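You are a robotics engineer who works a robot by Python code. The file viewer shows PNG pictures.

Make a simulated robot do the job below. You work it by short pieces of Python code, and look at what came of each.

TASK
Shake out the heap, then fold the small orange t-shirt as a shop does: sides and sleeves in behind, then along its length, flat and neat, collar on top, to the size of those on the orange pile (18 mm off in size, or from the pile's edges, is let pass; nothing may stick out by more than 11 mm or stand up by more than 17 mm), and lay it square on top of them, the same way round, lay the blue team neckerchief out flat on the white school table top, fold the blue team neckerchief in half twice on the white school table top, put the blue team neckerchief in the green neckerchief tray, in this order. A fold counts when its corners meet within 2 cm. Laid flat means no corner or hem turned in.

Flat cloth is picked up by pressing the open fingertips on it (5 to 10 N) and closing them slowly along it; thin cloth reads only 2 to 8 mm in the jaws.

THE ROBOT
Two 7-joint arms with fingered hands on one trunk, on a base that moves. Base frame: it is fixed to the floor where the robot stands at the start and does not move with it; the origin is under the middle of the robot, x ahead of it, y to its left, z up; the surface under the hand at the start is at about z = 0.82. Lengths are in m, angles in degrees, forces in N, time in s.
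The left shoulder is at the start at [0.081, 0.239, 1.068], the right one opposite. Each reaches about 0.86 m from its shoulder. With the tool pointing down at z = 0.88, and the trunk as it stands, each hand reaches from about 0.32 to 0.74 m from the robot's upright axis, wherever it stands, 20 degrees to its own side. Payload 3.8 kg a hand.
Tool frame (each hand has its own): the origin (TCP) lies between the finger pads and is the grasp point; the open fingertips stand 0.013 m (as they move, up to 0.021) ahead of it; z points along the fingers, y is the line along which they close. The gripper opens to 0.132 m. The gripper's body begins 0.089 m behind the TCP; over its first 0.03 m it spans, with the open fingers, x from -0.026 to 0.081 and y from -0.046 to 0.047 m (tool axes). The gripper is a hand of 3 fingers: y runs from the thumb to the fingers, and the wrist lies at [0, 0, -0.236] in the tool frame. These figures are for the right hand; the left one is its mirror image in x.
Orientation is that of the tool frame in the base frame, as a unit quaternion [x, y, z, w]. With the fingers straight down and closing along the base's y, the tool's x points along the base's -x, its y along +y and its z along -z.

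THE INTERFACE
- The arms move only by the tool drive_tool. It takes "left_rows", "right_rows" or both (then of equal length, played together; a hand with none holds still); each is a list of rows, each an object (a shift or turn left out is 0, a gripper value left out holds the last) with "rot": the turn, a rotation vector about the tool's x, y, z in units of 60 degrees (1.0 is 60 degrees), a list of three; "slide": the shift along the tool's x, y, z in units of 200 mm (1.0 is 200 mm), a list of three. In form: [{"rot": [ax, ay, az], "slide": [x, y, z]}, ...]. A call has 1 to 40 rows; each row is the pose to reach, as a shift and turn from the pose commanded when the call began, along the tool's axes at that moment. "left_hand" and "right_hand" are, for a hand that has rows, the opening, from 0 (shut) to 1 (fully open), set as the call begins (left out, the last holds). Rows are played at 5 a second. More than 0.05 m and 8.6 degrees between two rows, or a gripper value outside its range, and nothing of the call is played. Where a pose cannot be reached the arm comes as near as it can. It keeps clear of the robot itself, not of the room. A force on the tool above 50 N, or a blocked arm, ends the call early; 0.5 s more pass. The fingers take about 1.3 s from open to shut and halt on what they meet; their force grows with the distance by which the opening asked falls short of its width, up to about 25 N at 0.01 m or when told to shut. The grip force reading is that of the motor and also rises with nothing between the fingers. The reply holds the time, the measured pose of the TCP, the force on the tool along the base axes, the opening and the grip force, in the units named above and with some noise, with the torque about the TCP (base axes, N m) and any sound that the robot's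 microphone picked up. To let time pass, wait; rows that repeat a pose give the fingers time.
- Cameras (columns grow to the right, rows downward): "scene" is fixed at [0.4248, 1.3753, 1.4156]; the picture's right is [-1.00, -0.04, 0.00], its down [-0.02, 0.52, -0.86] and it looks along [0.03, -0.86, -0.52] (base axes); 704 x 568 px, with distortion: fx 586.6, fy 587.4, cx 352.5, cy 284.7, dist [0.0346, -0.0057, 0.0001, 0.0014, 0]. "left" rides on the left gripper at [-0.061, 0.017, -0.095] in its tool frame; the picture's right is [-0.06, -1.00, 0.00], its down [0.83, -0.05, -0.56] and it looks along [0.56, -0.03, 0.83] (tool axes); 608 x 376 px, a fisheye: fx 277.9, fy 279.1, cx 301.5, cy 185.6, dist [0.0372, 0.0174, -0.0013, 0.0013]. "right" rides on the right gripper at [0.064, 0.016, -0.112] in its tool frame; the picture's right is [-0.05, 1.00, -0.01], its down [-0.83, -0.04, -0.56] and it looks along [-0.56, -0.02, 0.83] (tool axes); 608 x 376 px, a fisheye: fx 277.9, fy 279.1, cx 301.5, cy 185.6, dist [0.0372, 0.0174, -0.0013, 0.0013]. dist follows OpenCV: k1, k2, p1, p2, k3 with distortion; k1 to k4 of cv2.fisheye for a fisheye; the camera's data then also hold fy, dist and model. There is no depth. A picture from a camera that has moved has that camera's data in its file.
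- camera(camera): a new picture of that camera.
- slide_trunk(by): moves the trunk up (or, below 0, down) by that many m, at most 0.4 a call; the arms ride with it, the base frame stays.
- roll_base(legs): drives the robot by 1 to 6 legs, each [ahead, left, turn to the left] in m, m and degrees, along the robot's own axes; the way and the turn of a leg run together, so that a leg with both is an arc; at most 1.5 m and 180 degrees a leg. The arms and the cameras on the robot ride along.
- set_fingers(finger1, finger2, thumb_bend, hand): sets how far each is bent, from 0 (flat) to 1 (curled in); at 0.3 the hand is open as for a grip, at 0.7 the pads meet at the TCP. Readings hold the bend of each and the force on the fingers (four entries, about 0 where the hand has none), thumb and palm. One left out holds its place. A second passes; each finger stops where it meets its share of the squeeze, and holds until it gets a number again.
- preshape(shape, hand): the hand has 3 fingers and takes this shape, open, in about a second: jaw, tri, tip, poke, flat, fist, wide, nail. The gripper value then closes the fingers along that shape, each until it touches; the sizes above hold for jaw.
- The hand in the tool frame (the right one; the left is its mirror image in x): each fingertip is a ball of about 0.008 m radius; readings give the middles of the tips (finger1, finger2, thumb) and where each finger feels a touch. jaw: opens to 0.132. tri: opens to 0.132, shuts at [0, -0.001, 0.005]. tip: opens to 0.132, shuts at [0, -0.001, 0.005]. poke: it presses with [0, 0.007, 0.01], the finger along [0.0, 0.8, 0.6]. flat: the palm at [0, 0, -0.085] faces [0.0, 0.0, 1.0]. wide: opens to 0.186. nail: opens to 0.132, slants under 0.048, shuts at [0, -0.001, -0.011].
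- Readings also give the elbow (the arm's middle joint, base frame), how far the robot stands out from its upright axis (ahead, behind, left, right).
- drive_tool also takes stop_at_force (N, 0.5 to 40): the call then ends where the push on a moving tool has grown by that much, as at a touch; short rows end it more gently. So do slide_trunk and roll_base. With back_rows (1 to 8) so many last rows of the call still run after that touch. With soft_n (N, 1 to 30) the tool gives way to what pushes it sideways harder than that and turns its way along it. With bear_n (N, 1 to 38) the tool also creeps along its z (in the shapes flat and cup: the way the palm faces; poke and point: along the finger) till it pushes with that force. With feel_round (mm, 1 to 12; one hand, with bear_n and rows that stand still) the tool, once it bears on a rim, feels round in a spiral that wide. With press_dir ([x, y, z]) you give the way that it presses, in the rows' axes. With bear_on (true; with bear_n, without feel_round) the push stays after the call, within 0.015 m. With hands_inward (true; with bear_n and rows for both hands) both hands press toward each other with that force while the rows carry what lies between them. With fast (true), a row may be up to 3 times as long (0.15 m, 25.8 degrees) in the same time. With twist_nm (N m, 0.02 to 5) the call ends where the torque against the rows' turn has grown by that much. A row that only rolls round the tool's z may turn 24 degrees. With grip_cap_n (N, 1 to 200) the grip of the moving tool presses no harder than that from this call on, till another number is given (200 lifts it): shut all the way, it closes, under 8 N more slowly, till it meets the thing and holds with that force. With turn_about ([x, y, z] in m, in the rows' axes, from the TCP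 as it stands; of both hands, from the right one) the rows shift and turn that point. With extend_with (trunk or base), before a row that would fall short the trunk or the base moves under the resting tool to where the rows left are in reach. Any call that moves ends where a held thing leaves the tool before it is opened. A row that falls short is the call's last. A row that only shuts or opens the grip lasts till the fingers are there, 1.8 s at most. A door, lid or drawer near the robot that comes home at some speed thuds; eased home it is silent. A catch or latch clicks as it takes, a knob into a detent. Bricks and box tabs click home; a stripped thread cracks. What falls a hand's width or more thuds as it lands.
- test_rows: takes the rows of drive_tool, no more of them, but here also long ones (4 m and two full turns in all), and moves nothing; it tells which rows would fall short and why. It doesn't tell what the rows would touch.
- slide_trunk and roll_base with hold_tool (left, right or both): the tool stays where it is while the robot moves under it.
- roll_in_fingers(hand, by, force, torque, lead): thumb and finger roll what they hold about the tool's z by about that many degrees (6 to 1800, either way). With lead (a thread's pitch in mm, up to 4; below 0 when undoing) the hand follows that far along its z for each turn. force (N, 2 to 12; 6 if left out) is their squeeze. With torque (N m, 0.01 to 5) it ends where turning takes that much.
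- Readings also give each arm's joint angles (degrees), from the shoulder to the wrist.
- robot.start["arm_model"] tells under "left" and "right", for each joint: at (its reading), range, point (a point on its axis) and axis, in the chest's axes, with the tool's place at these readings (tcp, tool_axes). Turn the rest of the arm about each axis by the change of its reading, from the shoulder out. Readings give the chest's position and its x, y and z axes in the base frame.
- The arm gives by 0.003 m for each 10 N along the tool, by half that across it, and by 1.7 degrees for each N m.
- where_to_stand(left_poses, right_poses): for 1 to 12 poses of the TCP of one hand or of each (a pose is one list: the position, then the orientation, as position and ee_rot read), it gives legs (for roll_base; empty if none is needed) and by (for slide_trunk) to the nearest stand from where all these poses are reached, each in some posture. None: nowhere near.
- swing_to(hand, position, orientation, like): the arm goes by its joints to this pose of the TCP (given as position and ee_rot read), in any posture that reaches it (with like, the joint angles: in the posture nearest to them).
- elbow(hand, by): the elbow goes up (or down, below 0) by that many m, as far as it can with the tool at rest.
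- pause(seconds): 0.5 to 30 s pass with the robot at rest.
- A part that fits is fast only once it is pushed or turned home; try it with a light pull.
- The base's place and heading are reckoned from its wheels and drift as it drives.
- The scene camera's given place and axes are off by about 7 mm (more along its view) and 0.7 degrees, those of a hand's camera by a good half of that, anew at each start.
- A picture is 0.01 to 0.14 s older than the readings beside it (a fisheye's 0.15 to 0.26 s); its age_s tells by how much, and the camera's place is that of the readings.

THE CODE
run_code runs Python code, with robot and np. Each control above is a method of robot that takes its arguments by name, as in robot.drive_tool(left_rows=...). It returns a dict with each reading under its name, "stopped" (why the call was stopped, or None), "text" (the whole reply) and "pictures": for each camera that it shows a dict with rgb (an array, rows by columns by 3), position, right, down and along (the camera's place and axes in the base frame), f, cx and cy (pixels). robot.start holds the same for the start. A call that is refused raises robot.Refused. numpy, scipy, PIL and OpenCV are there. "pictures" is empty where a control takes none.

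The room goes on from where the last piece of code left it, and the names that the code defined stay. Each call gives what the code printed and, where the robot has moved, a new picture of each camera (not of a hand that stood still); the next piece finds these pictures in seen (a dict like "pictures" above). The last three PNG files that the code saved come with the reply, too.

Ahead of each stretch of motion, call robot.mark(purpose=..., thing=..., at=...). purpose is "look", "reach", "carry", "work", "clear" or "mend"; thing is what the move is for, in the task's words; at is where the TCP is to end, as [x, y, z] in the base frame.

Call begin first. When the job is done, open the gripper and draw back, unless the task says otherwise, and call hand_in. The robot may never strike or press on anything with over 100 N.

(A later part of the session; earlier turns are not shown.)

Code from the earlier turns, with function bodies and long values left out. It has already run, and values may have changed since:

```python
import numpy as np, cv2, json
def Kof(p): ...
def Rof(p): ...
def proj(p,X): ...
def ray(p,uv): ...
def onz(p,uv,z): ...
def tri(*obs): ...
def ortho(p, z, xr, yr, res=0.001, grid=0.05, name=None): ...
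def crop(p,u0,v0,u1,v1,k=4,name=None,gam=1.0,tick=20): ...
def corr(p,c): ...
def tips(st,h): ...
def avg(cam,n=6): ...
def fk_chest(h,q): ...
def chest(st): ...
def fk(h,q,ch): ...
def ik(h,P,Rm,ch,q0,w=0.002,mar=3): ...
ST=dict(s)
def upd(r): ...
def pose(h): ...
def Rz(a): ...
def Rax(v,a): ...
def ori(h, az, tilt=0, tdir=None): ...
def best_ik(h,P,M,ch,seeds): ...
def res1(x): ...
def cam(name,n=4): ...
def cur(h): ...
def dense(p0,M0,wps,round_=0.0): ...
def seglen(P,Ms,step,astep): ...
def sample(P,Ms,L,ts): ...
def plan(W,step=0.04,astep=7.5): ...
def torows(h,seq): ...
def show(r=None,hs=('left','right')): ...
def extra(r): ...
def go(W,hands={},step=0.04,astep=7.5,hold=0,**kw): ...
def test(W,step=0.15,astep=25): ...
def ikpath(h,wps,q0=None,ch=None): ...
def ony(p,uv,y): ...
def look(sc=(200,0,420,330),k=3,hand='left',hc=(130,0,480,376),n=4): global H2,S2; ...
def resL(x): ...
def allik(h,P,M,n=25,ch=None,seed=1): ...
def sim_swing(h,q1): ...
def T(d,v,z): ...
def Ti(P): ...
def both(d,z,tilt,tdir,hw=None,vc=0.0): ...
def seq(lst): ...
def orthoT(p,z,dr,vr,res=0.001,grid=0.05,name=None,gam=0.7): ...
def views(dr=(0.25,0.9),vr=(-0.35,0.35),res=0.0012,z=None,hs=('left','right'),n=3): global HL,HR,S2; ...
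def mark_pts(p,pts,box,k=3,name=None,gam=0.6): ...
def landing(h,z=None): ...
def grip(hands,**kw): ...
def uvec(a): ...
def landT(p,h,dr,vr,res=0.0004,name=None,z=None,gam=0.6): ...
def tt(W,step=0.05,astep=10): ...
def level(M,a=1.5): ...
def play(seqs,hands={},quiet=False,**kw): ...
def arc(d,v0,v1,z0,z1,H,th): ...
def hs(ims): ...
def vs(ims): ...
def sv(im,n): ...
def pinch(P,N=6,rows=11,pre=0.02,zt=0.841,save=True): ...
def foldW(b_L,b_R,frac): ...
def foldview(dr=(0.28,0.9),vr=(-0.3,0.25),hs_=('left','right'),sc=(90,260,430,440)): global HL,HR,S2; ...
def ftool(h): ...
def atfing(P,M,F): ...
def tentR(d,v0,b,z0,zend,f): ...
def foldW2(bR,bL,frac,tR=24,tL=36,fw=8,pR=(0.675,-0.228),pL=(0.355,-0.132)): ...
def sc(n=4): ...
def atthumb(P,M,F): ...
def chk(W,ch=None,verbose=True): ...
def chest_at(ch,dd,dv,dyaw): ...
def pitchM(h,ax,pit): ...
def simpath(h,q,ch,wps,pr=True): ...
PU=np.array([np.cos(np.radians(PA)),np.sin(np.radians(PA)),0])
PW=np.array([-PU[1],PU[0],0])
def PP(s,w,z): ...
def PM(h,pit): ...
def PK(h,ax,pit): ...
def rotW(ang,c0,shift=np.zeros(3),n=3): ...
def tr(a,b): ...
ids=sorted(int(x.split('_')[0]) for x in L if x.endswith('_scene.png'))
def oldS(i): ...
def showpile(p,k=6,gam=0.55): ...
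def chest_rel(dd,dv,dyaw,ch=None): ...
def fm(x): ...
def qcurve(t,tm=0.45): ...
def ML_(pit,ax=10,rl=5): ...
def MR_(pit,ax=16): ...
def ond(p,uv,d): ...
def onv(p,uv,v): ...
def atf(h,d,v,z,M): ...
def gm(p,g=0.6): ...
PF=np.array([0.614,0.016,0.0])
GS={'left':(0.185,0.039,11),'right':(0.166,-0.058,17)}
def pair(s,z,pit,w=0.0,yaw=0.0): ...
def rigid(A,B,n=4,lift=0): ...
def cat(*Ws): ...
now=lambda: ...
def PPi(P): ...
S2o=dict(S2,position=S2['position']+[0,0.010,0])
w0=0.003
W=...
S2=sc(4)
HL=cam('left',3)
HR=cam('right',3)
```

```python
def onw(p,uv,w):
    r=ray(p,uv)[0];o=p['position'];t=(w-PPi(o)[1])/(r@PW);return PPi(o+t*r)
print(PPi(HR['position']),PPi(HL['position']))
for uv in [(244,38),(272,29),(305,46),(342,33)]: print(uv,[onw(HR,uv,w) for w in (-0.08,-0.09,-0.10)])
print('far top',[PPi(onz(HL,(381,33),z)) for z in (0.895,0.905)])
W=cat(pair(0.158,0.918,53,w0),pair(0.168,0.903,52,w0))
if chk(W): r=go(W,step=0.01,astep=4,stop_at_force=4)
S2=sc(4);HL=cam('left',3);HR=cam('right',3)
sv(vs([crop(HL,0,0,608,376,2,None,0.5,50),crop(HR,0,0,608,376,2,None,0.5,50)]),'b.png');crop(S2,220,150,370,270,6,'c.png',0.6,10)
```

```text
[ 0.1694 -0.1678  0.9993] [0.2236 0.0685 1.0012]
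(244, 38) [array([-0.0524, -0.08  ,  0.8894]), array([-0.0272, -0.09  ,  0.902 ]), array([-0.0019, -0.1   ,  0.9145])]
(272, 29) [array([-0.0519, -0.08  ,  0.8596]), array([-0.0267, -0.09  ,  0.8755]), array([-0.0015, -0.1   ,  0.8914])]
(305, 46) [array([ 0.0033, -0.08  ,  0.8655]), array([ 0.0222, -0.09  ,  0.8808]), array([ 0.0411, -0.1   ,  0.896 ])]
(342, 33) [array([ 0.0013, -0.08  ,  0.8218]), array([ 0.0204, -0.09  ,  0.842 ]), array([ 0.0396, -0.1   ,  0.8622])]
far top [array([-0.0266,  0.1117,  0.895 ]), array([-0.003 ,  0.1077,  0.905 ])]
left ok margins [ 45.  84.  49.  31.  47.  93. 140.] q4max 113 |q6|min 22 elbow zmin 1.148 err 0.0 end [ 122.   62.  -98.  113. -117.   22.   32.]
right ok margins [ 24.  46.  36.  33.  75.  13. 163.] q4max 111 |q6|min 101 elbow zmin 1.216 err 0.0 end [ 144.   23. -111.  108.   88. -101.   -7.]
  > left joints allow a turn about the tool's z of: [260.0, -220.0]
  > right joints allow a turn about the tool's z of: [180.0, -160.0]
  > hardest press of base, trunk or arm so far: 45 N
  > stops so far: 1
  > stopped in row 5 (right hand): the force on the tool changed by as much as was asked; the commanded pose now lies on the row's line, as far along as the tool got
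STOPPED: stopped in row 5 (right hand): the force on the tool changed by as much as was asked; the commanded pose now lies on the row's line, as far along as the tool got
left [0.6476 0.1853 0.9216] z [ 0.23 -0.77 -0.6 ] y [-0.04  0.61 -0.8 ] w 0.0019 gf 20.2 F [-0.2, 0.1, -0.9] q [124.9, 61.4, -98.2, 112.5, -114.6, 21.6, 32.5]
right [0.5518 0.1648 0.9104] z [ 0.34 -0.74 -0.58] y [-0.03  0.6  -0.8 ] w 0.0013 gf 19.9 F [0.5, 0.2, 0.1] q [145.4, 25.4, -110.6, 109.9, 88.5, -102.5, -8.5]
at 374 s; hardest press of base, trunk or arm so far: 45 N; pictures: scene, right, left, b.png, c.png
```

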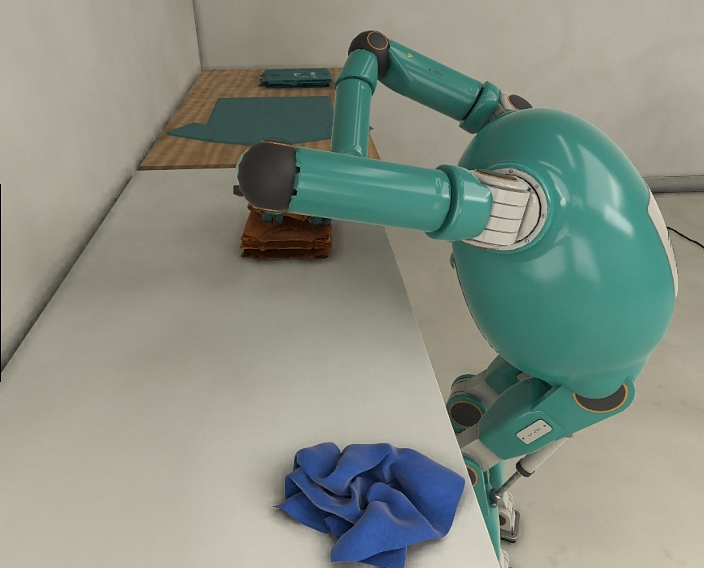

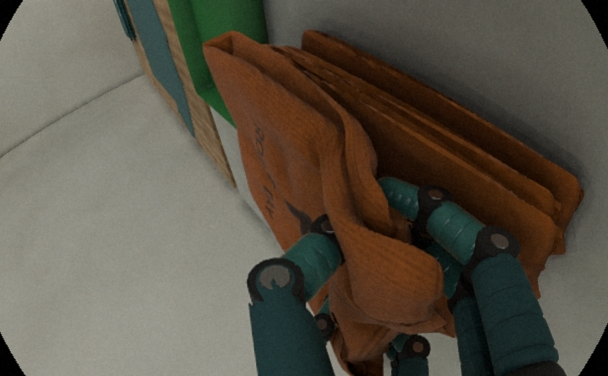

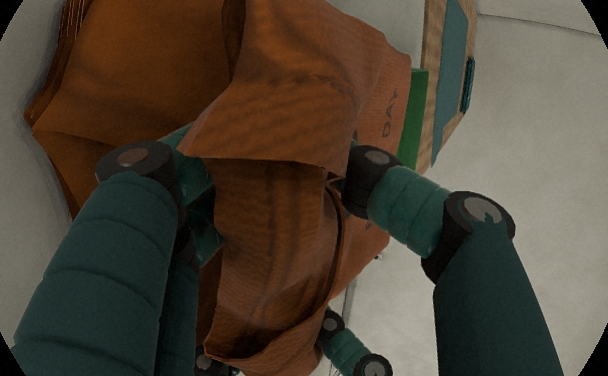

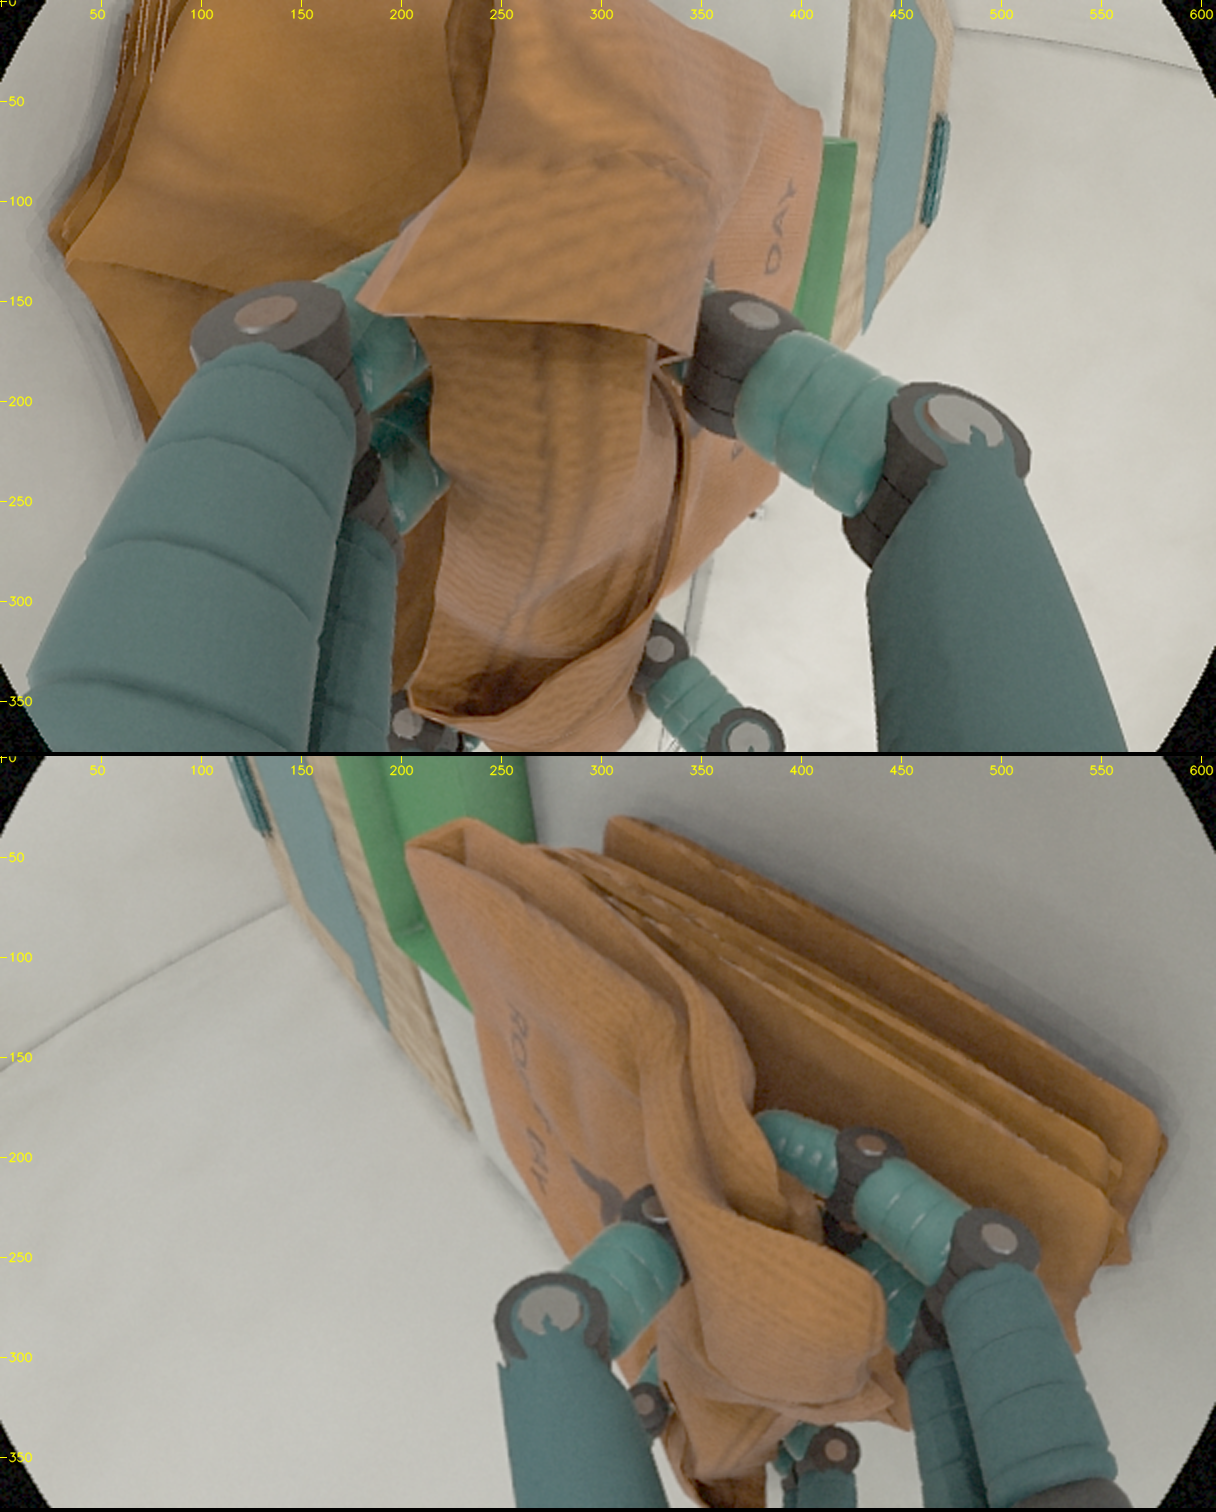

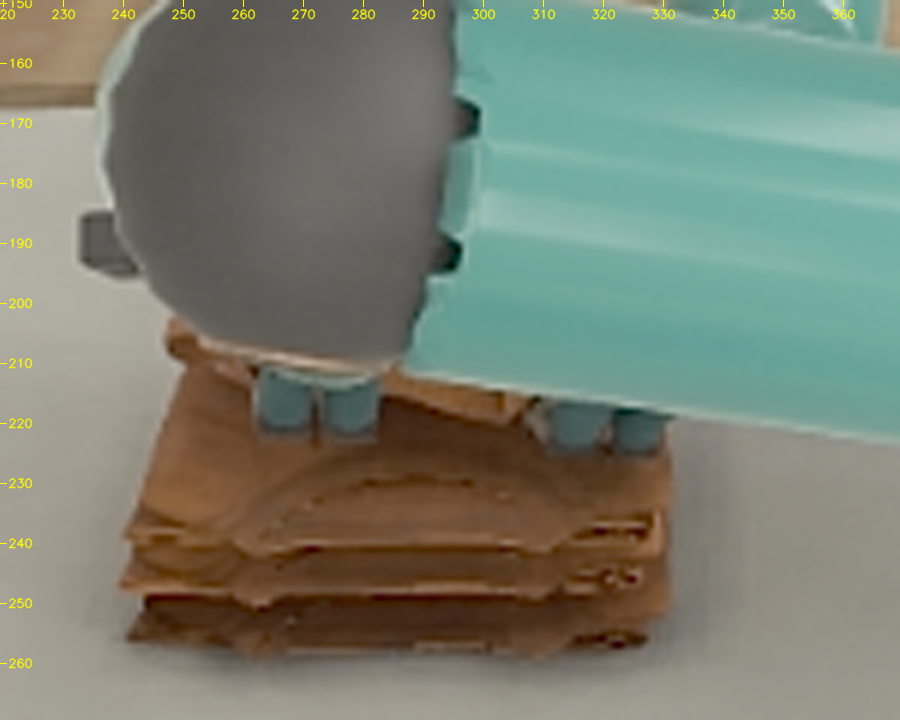

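```python
old=oldS(ids[-1])
sv(vs([crop(old,232,215,345,265,10,None,0.6,10),crop(S2,232,215,345,265,10,None,0.6,10)]),'a.png')
for uv in [(203,44),(231,32),(262,44),(304,33)]: print(uv,[onw(HR,uv,w) for w in (-0.08,-0.09,-0.10)])
print('far top',[PPi(onz(HL,(409,56),z)) for z in (0.895,0.905)])
print('pile neck far',PPi(onz(HL,(33,131),0.874)),'lower',PPi(onz(HL,(24,116),0.84)),'near sh',PPi(onz(HR,(553,228),0.874)),'near neck',PPi(onz(HR,(539,296),0.874)))
print({h:PPi(pose(h)[0]) for h in GS},[PPi(t) for t in tips(ST,'right')])
```

```text
(203, 44) [array([-0.049 , -0.08  ,  0.9005]), array([-0.0213, -0.09  ,  0.909 ]), array([ 0.0065, -0.1   ,  0.9175])]
(231, 32) [array([-0.0543, -0.08  ,  0.8694]), array([-0.026 , -0.09  ,  0.8815]), array([ 0.0024, -0.1   ,  0.8935])]
(262, 44) [array([-0.0027, -0.08  ,  0.8664]), array([ 0.0197, -0.09  ,  0.8788]), array([ 0.0422, -0.1   ,  0.8912])]
(304, 33) [array([ 0.002 , -0.08  ,  0.8265]), array([ 0.0239, -0.09  ,  0.8434]), array([ 0.0458, -0.1   ,  0.8604])]
far top [array([-0.0326,  0.0973,  0.895 ]), array([0.0015, 0.094 , 0.905 ])]
pile neck far [0.2456 0.058  0.874 ] lower [0.248  0.0604 0.84  ] near sh [ 0.221  -0.0884  0.874 ] near neck [ 0.2434 -0.052   0.874 ]
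{'left': array([0.1673, 0.0424, 0.9216]), 'right': array([ 0.1519, -0.0543,  0.9104])} [array([ 0.15  , -0.0637,  0.8987]), array([ 0.1564, -0.0413,  0.9013]), array([ 0.1424, -0.0532,  0.9169])]
at 374 s; hardest press of base, trunk or arm so far: 45 N; pictures: a.png
```

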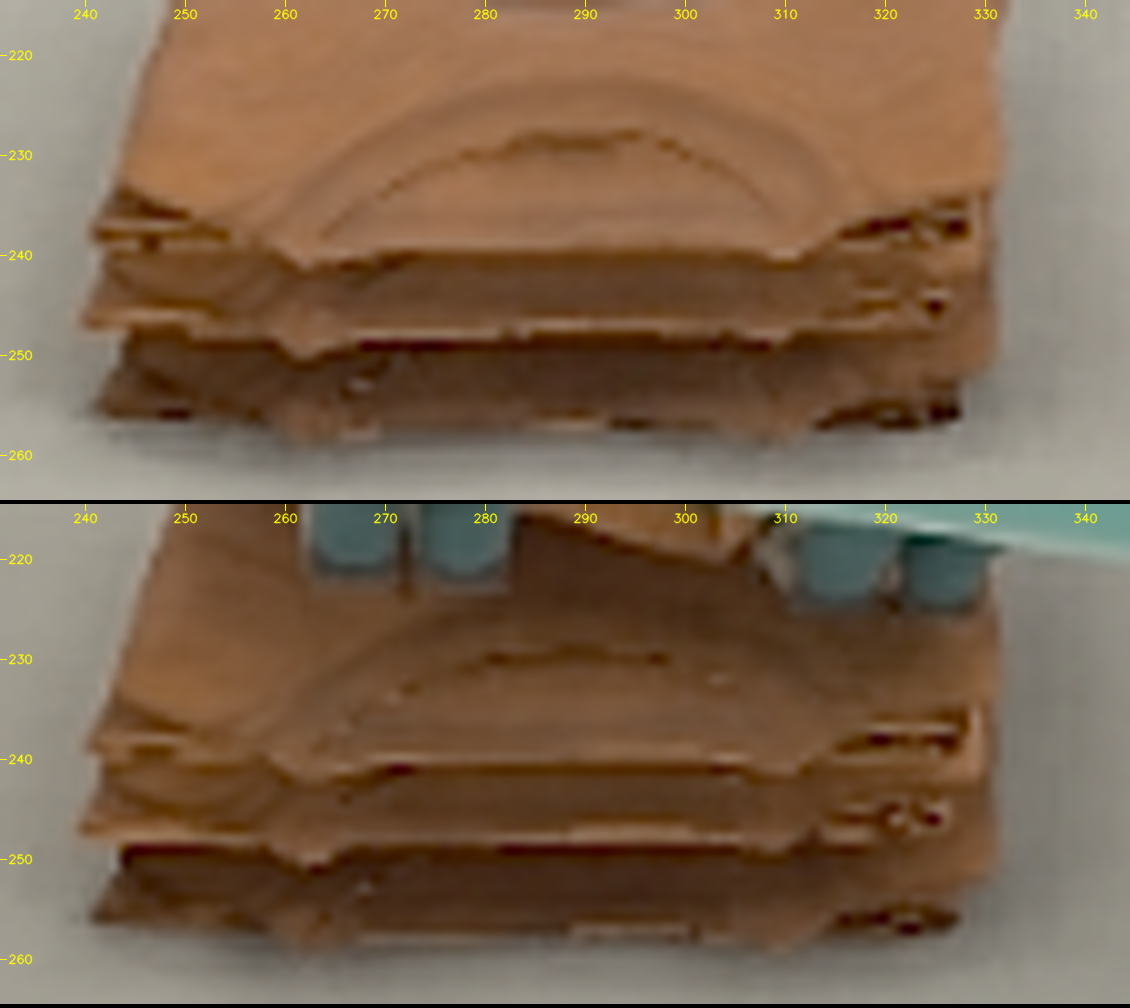

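```python
HL=cam('left',6);HR=cam('right',6)
sv(hs([crop(HL,330,20,440,260,5,None,0.5,10),crop(HR,190,20,330,260,5,None,0.5,10)]),'a.png')
```

```text
at 375 s; hardest press of base, trunk or arm so far: 45 N; pictures: a.png
```

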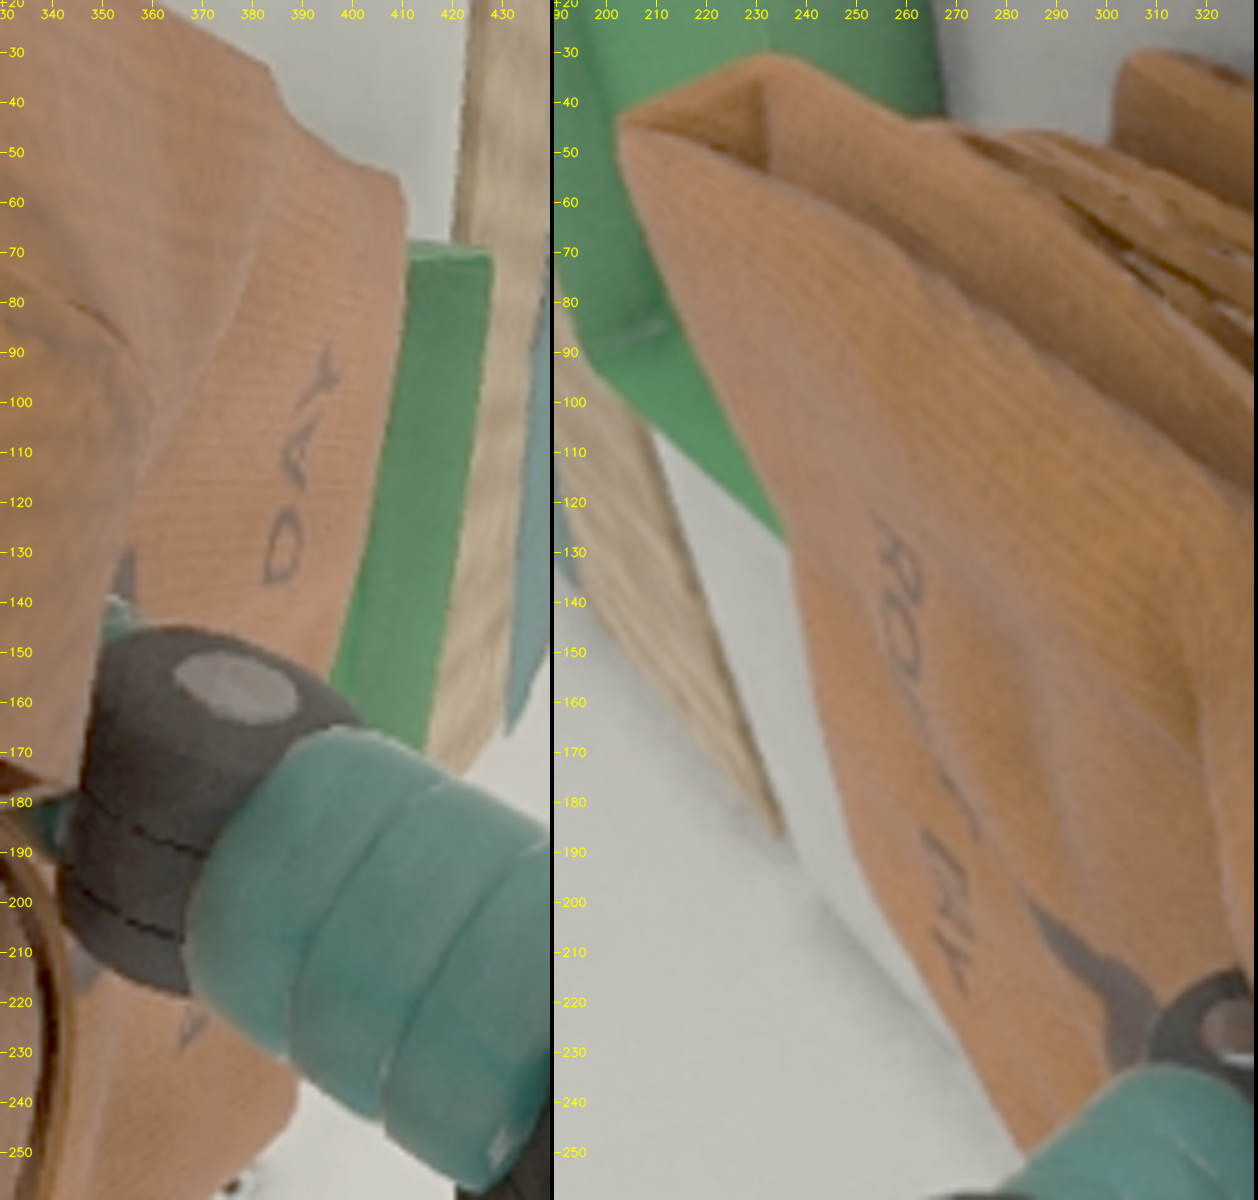

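```python
for n,obs in [('Y',[(HL,(394,94)),(HR,(270,213))]),('D',[(HL,(386,129)),(HR,(266,191))]),('R',[(HL,(368,226)),(HR,(258,130))]),('near top corner',[(HL,(389,240)),(HR,(203,45))]),('far corner',[(HL,(409,57)),(HR,(270,230))])]:
    X,e=tri(*obs);print(n,PPi(X),e)
for z in (0.895,0.90,0.905): print(z,[PPi(onz(HL,uv,z))[:2] for uv in [(409,57),(410,80),(402,130),(389,240)]],[PPi(onz(HR,uv,z))[:2] for uv in [(203,45),(237,130),(250,190)]])
```

```text
Y [0.0476 0.0615 0.9112] [0.0007, 0.0007]
D [0.0425 0.034  0.9073] [0.0013, 0.0013]
R [ 0.0531 -0.0457  0.9086] [0.0008, 0.0008]
near top corner [-0.0121 -0.0927  0.9119] [0.0, 0.0]
far corner [0.0478 0.0889 0.9176] [0.0009, 0.0009]
0.895 [array([-0.0327,  0.0962]), array([-0.0455,  0.0739]), array([-0.0408,  0.0212]), array([-0.0795, -0.1354])] [array([-0.0679, -0.0724]), array([-0.0295,  0.0124]), array([-0.0415,  0.1248])]
0.9 [array([-0.0156,  0.0947]), array([-0.0277,  0.0737]), array([-0.0232,  0.0243]), array([-0.0596, -0.1228])] [array([-0.0514, -0.0784]), array([-0.0155,  0.0011]), array([-0.0267,  0.1064])]
0.905 [array([0.0015, 0.0932]), array([-0.0098,  0.0735]), array([-0.0056,  0.0273]), array([-0.0396, -0.1101])] [array([-0.035 , -0.0844]), array([-0.0014, -0.0103]), array([-0.0119,  0.0879])]
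at 375 s; hardest press of base, trunk or arm so far: 45 N; pictures: none, as the robot has not moved
```

```python
ds=0.023
Wup=cat(pair(0.135,0.945,52,w0),pair(0.095,0.98,48,w0),pair(0.055,1.012,44,w0),pair(0.025,1.04,40,w0),pair(0.025,1.07,38,w0),pair(0.012+ds,1.072,38,w0))
robot.mark(purpose='mend',thing='small orange t-shirt',at=[float(x) for x in pair(0.172,0.905,52,w0)['left'][0]])
if chk(Wup): r=go(Wup,step=0.018,astep=4)
S2=sc(4);HL=cam('left',3);HR=cam('right',3)
sv(vs([crop(HL,0,0,608,376,2,None,0.5,50),crop(HR,0,0,608,376,2,None,0.5,50)]),'b.png');crop(S2,220,100,370,270,6,'c.png',0.6,10)
```

```text
left ok margins [ 28.  57.  49.  35.  58.  59. 144.] q4max 109 |q6|min 24 elbow zmin 1.175 err 0.0 end [142.  35. -86.  72. -72.  56.   0.]
right ok margins [ 11.  55.  37.  24.  72.  13. 135.] q4max 120 |q6|min 98 elbow zmin 1.244 err 0.0 end [ 159.   63. -106.  116.   92.  -99.  -37.]
  > left joints allow a turn about the tool's z of: [170.0, -210.0]
  > right joints allow a turn about the tool's z of: [210.0, -130.0]
  > hardest press of base, trunk or arm so far: 45 N
  > stops so far: 1
left [0.6524 0.0588 1.0781] z [ 0.22 -0.59 -0.77] y [-0.04  0.79 -0.61] w 0.0019 gf 20.0 F [0.1, 0.1, -0.3] q [143.6, 35.0, -88.4, 72.7, -70.3, 54.1, 0.0]
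right [0.5566 0.0414 1.0645] z [ 0.32 -0.57 -0.75] y [-0.04  0.79 -0.62] w 0.0021 gf 8.9 F [0.4, -0.7, -0.7] q [158.6, 62.7, -105.6, 115.8, 92.3, -99.7, -37.1]
at 379 s; hardest press of base, trunk or arm so far: 45 N; pictures: scene, right, left, b.png, c.png
```

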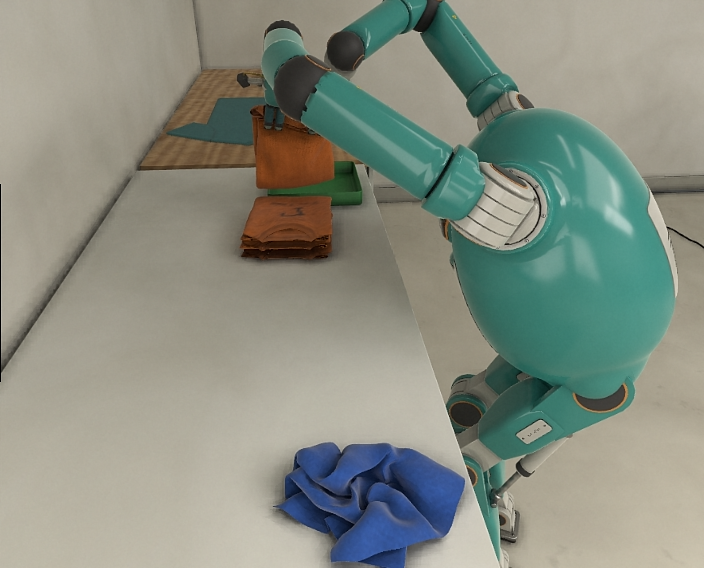

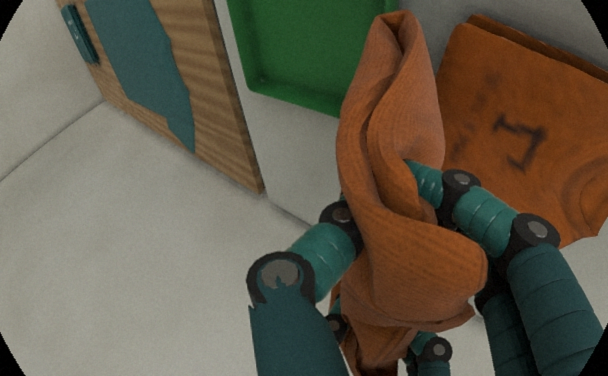

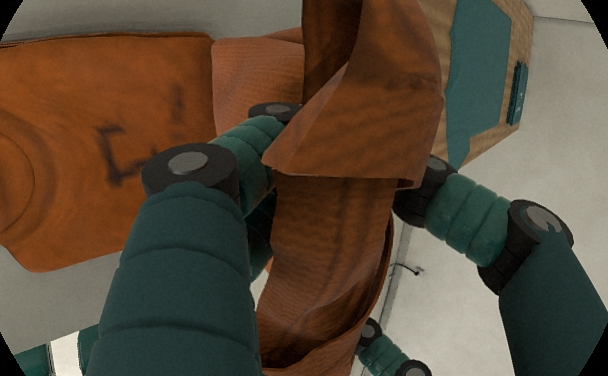

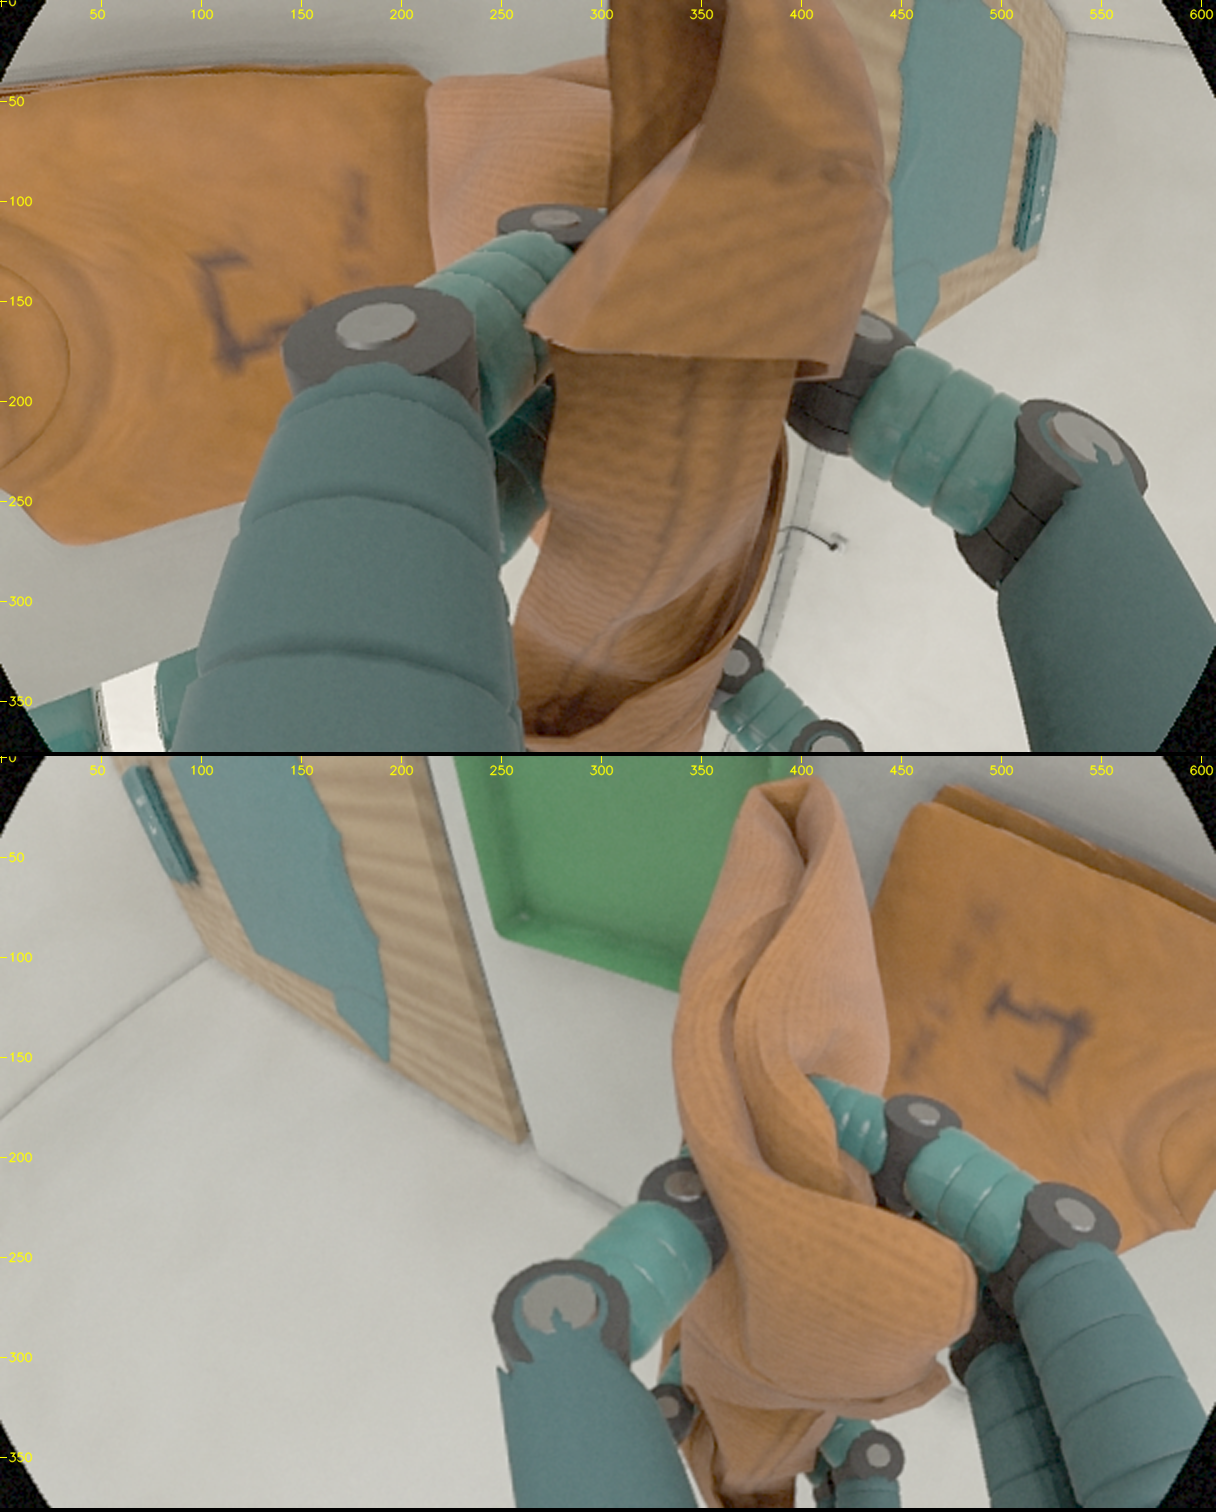

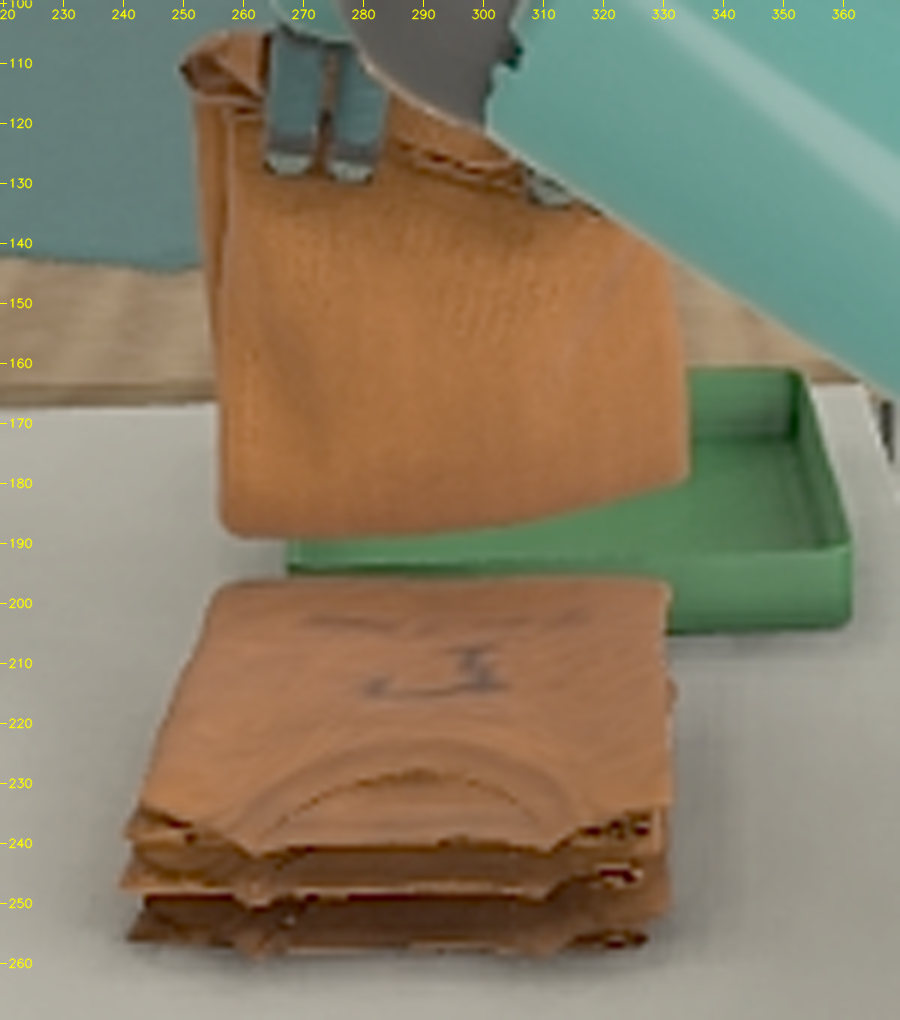

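```python
w0=0.008
W=cat(pair(0.012+ds,1.05,38,w0),pair(0.025+ds,1.03,40,w0),pair(0.06+ds,1.005,44,w0),pair(0.10+ds,0.975,48,w0),pair(0.136+ds,0.94,52,w0),pair(0.149+ds,0.918,53,w0))
robot.mark(purpose='carry',thing='small orange t-shirt',at=[float(x) for x in pair(0.179,0.905,52,w0)['left'][0]])
if chk(W): r=go(W,{'left':0,'right':0},step=0.014,astep=4)
S2=sc(4);HL=cam('left',4);HR=cam('right',4)
sv(vs([crop(HL,0,0,608,376,2,None,0.5,50),crop(HR,0,0,608,376,2,None,0.5,50)]),'b.png');sv(hs([crop(HL,330,20,440,260,5,None,0.5,10),crop(HR,190,20,330,260,5,None,0.5,10)]),'a.png')
```

```text
left ok margins [ 29.  60.  51.  31.  53.  66. 145.] q4max 113 |q6|min 23 elbow zmin 1.146 err 0.0 end [ 122.   64.  -95.  113. -111.   23.   27.]
right ok margins [ 14.  46.  37.  26.  74.  12. 140.] q4max 118 |q6|min 98 elbow zmin 1.221 err 0.0 end [ 146.   23. -110.  107.   90. -103.   -9.]
  > left joints allow a turn about the tool's z of: [260.0, -160.0]
  > right joints allow a turn about the tool's z of: [180.0, -160.0]
  > hardest press of base, trunk or arm so far: 45 N
  > stops so far: 1
left [0.6513 0.1983 0.9244] z [ 0.23 -0.77 -0.59] y [-0.04  0.6  -0.8 ] w 0.0019 gf 20.4 F [-0.4, 0.1, -0.5] q [125.0, 63.7, -98.4, 113.4, -111.9, 21.0, 29.1]
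right [0.5566 0.1791 0.9125] z [ 0.33 -0.74 -0.58] y [-0.03  0.61 -0.79] w 0.0021 gf 8.7 F [0.4, -0.2, 0.3] q [145.8, 23.3, -110.0, 106.8, 89.9, -102.5, -9.4]
at 383 s; hardest press of base, trunk or arm so far: 45 N; pictures: scene, right, left, b.png, a.png
```

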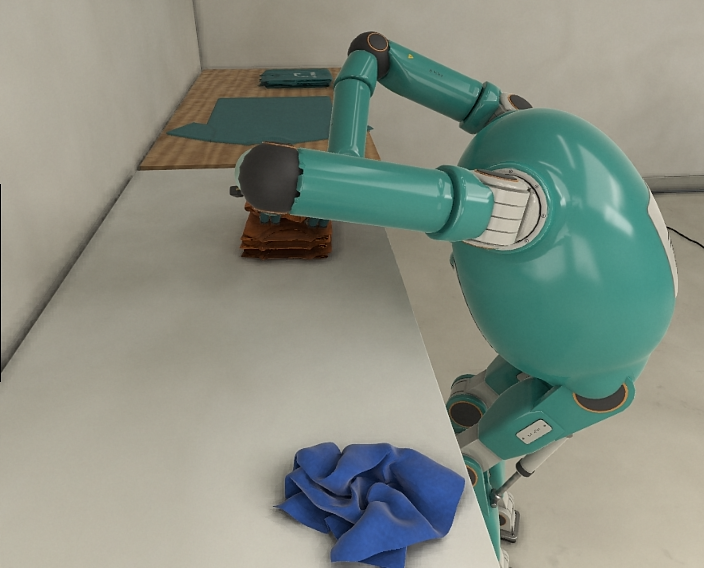

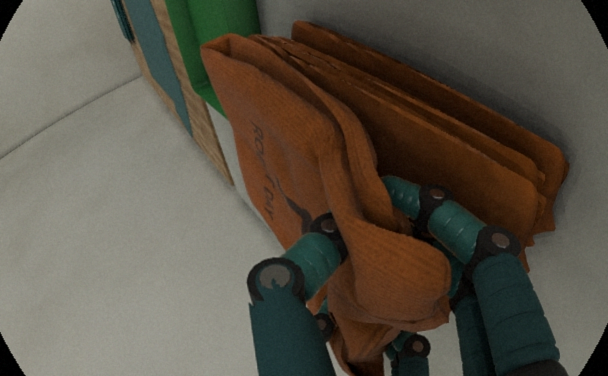

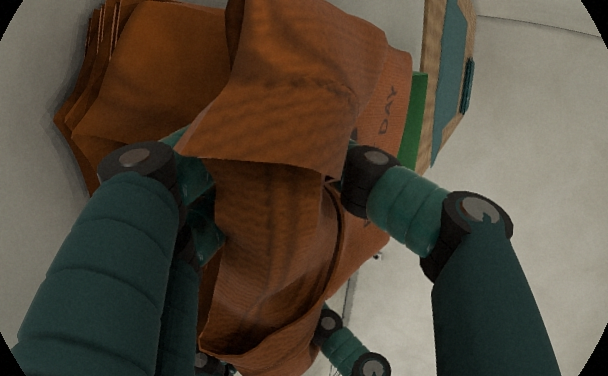

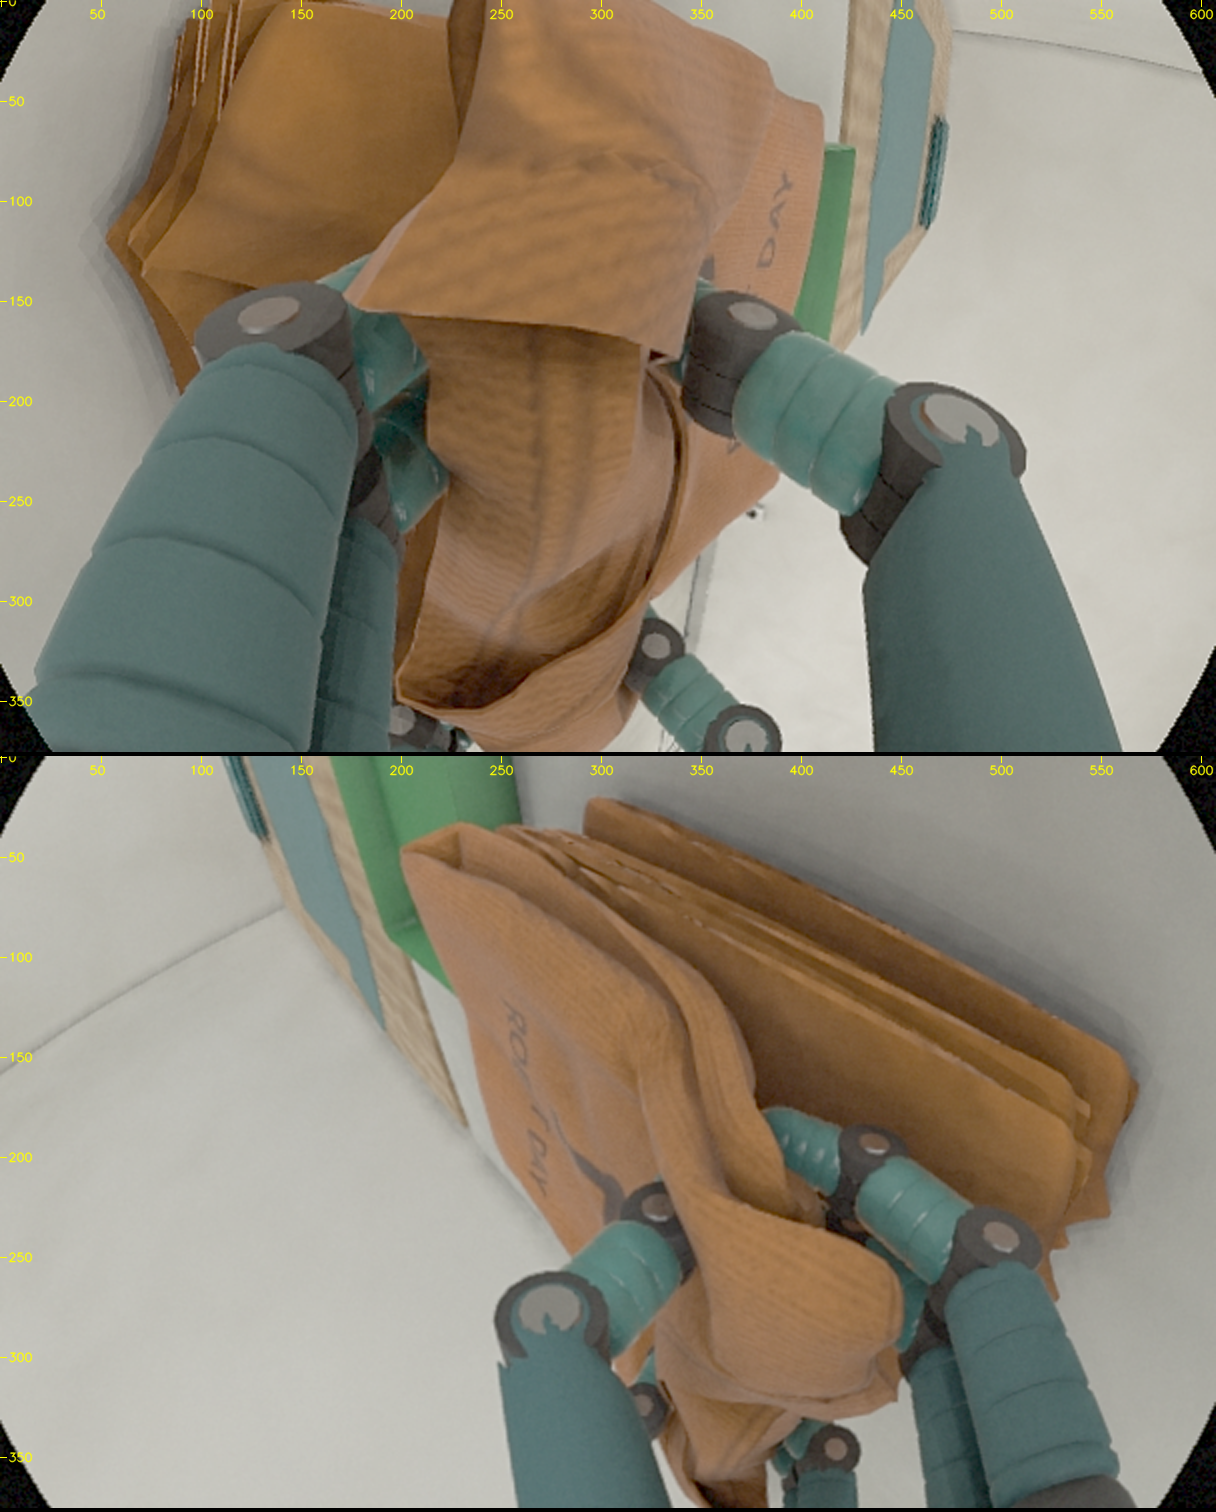

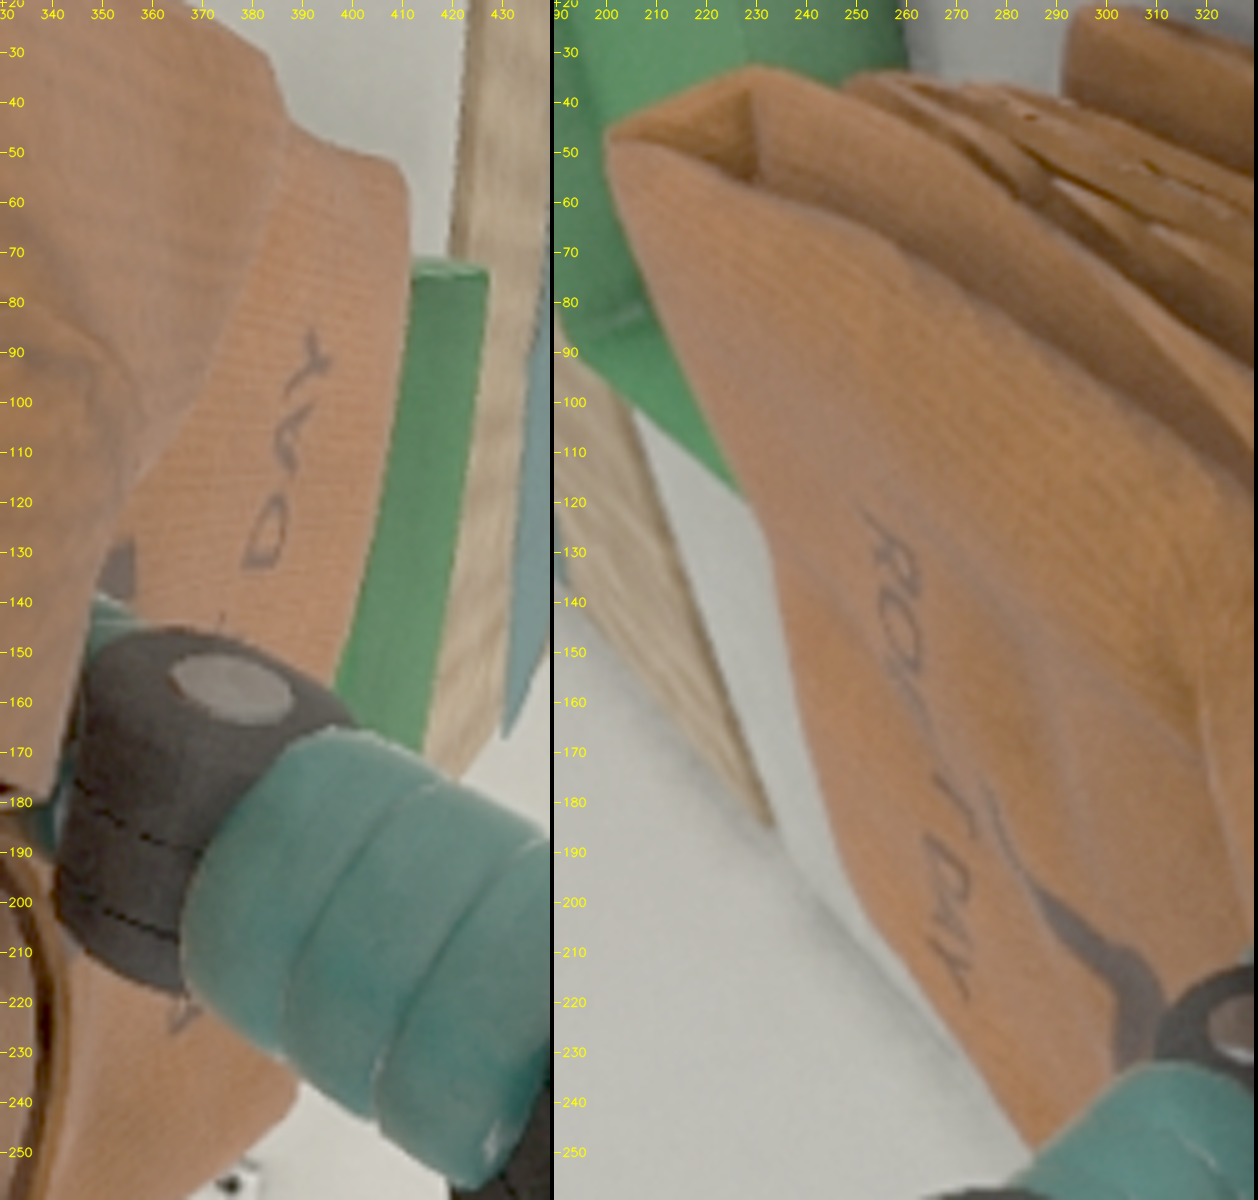

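```python
for n,obs in [('Y',[(HL,(392.5,91)),(HR,(270,214))]),('D',[(HL,(383,126)),(HR,(268,193))]),('R',[(HL,(366,223)),(HR,(256,129))]),('near top corner',[(HL,(389,238)),(HR,(200,47))]),('R neck',[(HL,(198,345)),(HR,(448,320))])]:
    X,e=tri(*obs);print(n,PPi(X),e)
for uv in [(200,47),(230,33),(248,35),(294,23)]: print(uv,[onw(HR,uv,w) for w in (-0.08,-0.085,-0.09)])
for z in (0.90,0.905,0.91): print(z,[PPi(onz(HL,uv,z))[:2] for uv in [(409,53),(411,80),(402,130),(389,238)]],[PPi(onz(HR,uv,z))[:2] for uv in [(200,47),(232,128),(247,190)]])
print('pile neck far',PPi(onz(HL,(70,137),0.874)),'near sh',PPi(onz(HR,(534,196),0.874)),'near neck',PPi(onz(HR,(528,272),0.874)))
print({h:PPi(pose(h)[0]) for h in GS},[PPi(t) for t in tips(ST,'right')])
print('L neck',[onw(HL,(171,151),w) for w in (0.055,0.06,0.065)])
```

```text
Y [0.0601 0.0683 0.9128] [0.0005, 0.0005]
D [0.057  0.041  0.9081] [0.0009, 0.0009]
R [ 0.0638 -0.0399  0.9095] [0.0014, 0.0014]
near top corner [-0.0013 -0.0865  0.9144] [0.0004, 0.0004]
R neck [ 0.2297 -0.026   0.9103] [0.0001, 0.0001]
(200, 47) [array([-0.0196, -0.08  ,  0.9093]), array([-0.0057, -0.085 ,  0.9135]), array([ 0.0083, -0.09  ,  0.9176])]
(230, 33) [array([-0.0272, -0.08  ,  0.8769]), array([-0.0128, -0.085 ,  0.883 ]), array([ 0.0015, -0.09  ,  0.8892])]
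(248, 35) [array([-0.0074, -0.08  ,  0.8694]), array([ 0.0058, -0.085 ,  0.876 ]), array([ 0.019 , -0.09  ,  0.8826])]
(294, 23) [array([-0.0024, -0.08  ,  0.8238]), array([ 0.0104, -0.085 ,  0.8332]), array([ 0.0233, -0.09  ,  0.8426])]
0.9 [array([-0.0133,  0.1046]), array([-0.0309,  0.0791]), array([-0.0221,  0.0272]), array([-0.0564, -0.121 ])] [array([-0.0507, -0.0688]), array([-0.0178,  0.0126]), array([-0.028 ,  0.1245])]
0.905 [array([0.0037, 0.1028]), array([-0.0128,  0.0788]), array([-0.0046,  0.0303]), array([-0.0367, -0.1087])] [array([-0.034 , -0.0748]), array([-0.0033,  0.0013]), array([-0.0128,  0.106 ])]
0.91 [array([0.0207, 0.1009]), array([0.0053, 0.0786]), array([0.013 , 0.0333]), array([-0.017 , -0.0964])] [array([-0.0173, -0.0808]), array([ 0.0113, -0.01  ]), array([0.0024, 0.0874])]
pile neck far [0.2468 0.0577 0.874 ] near sh [ 0.221  -0.0868  0.874 ] near neck [ 0.2447 -0.0501  0.874 ]
{'left': array([0.1801, 0.0468, 0.9244]), 'right': array([ 0.1659, -0.0488,  0.9125])} [array([ 0.1648, -0.0586,  0.9001]), array([ 0.1708, -0.036 ,  0.9024]), array([ 0.1558, -0.0479,  0.919 ])]
L neck [array([0.2258, 0.055 , 0.9116]), array([0.2339, 0.06  , 0.9283]), array([0.242 , 0.065 , 0.9449])]
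at 383 s; hardest press of base, trunk or arm so far: 45 N; pictures: none, as the robot has not moved
```

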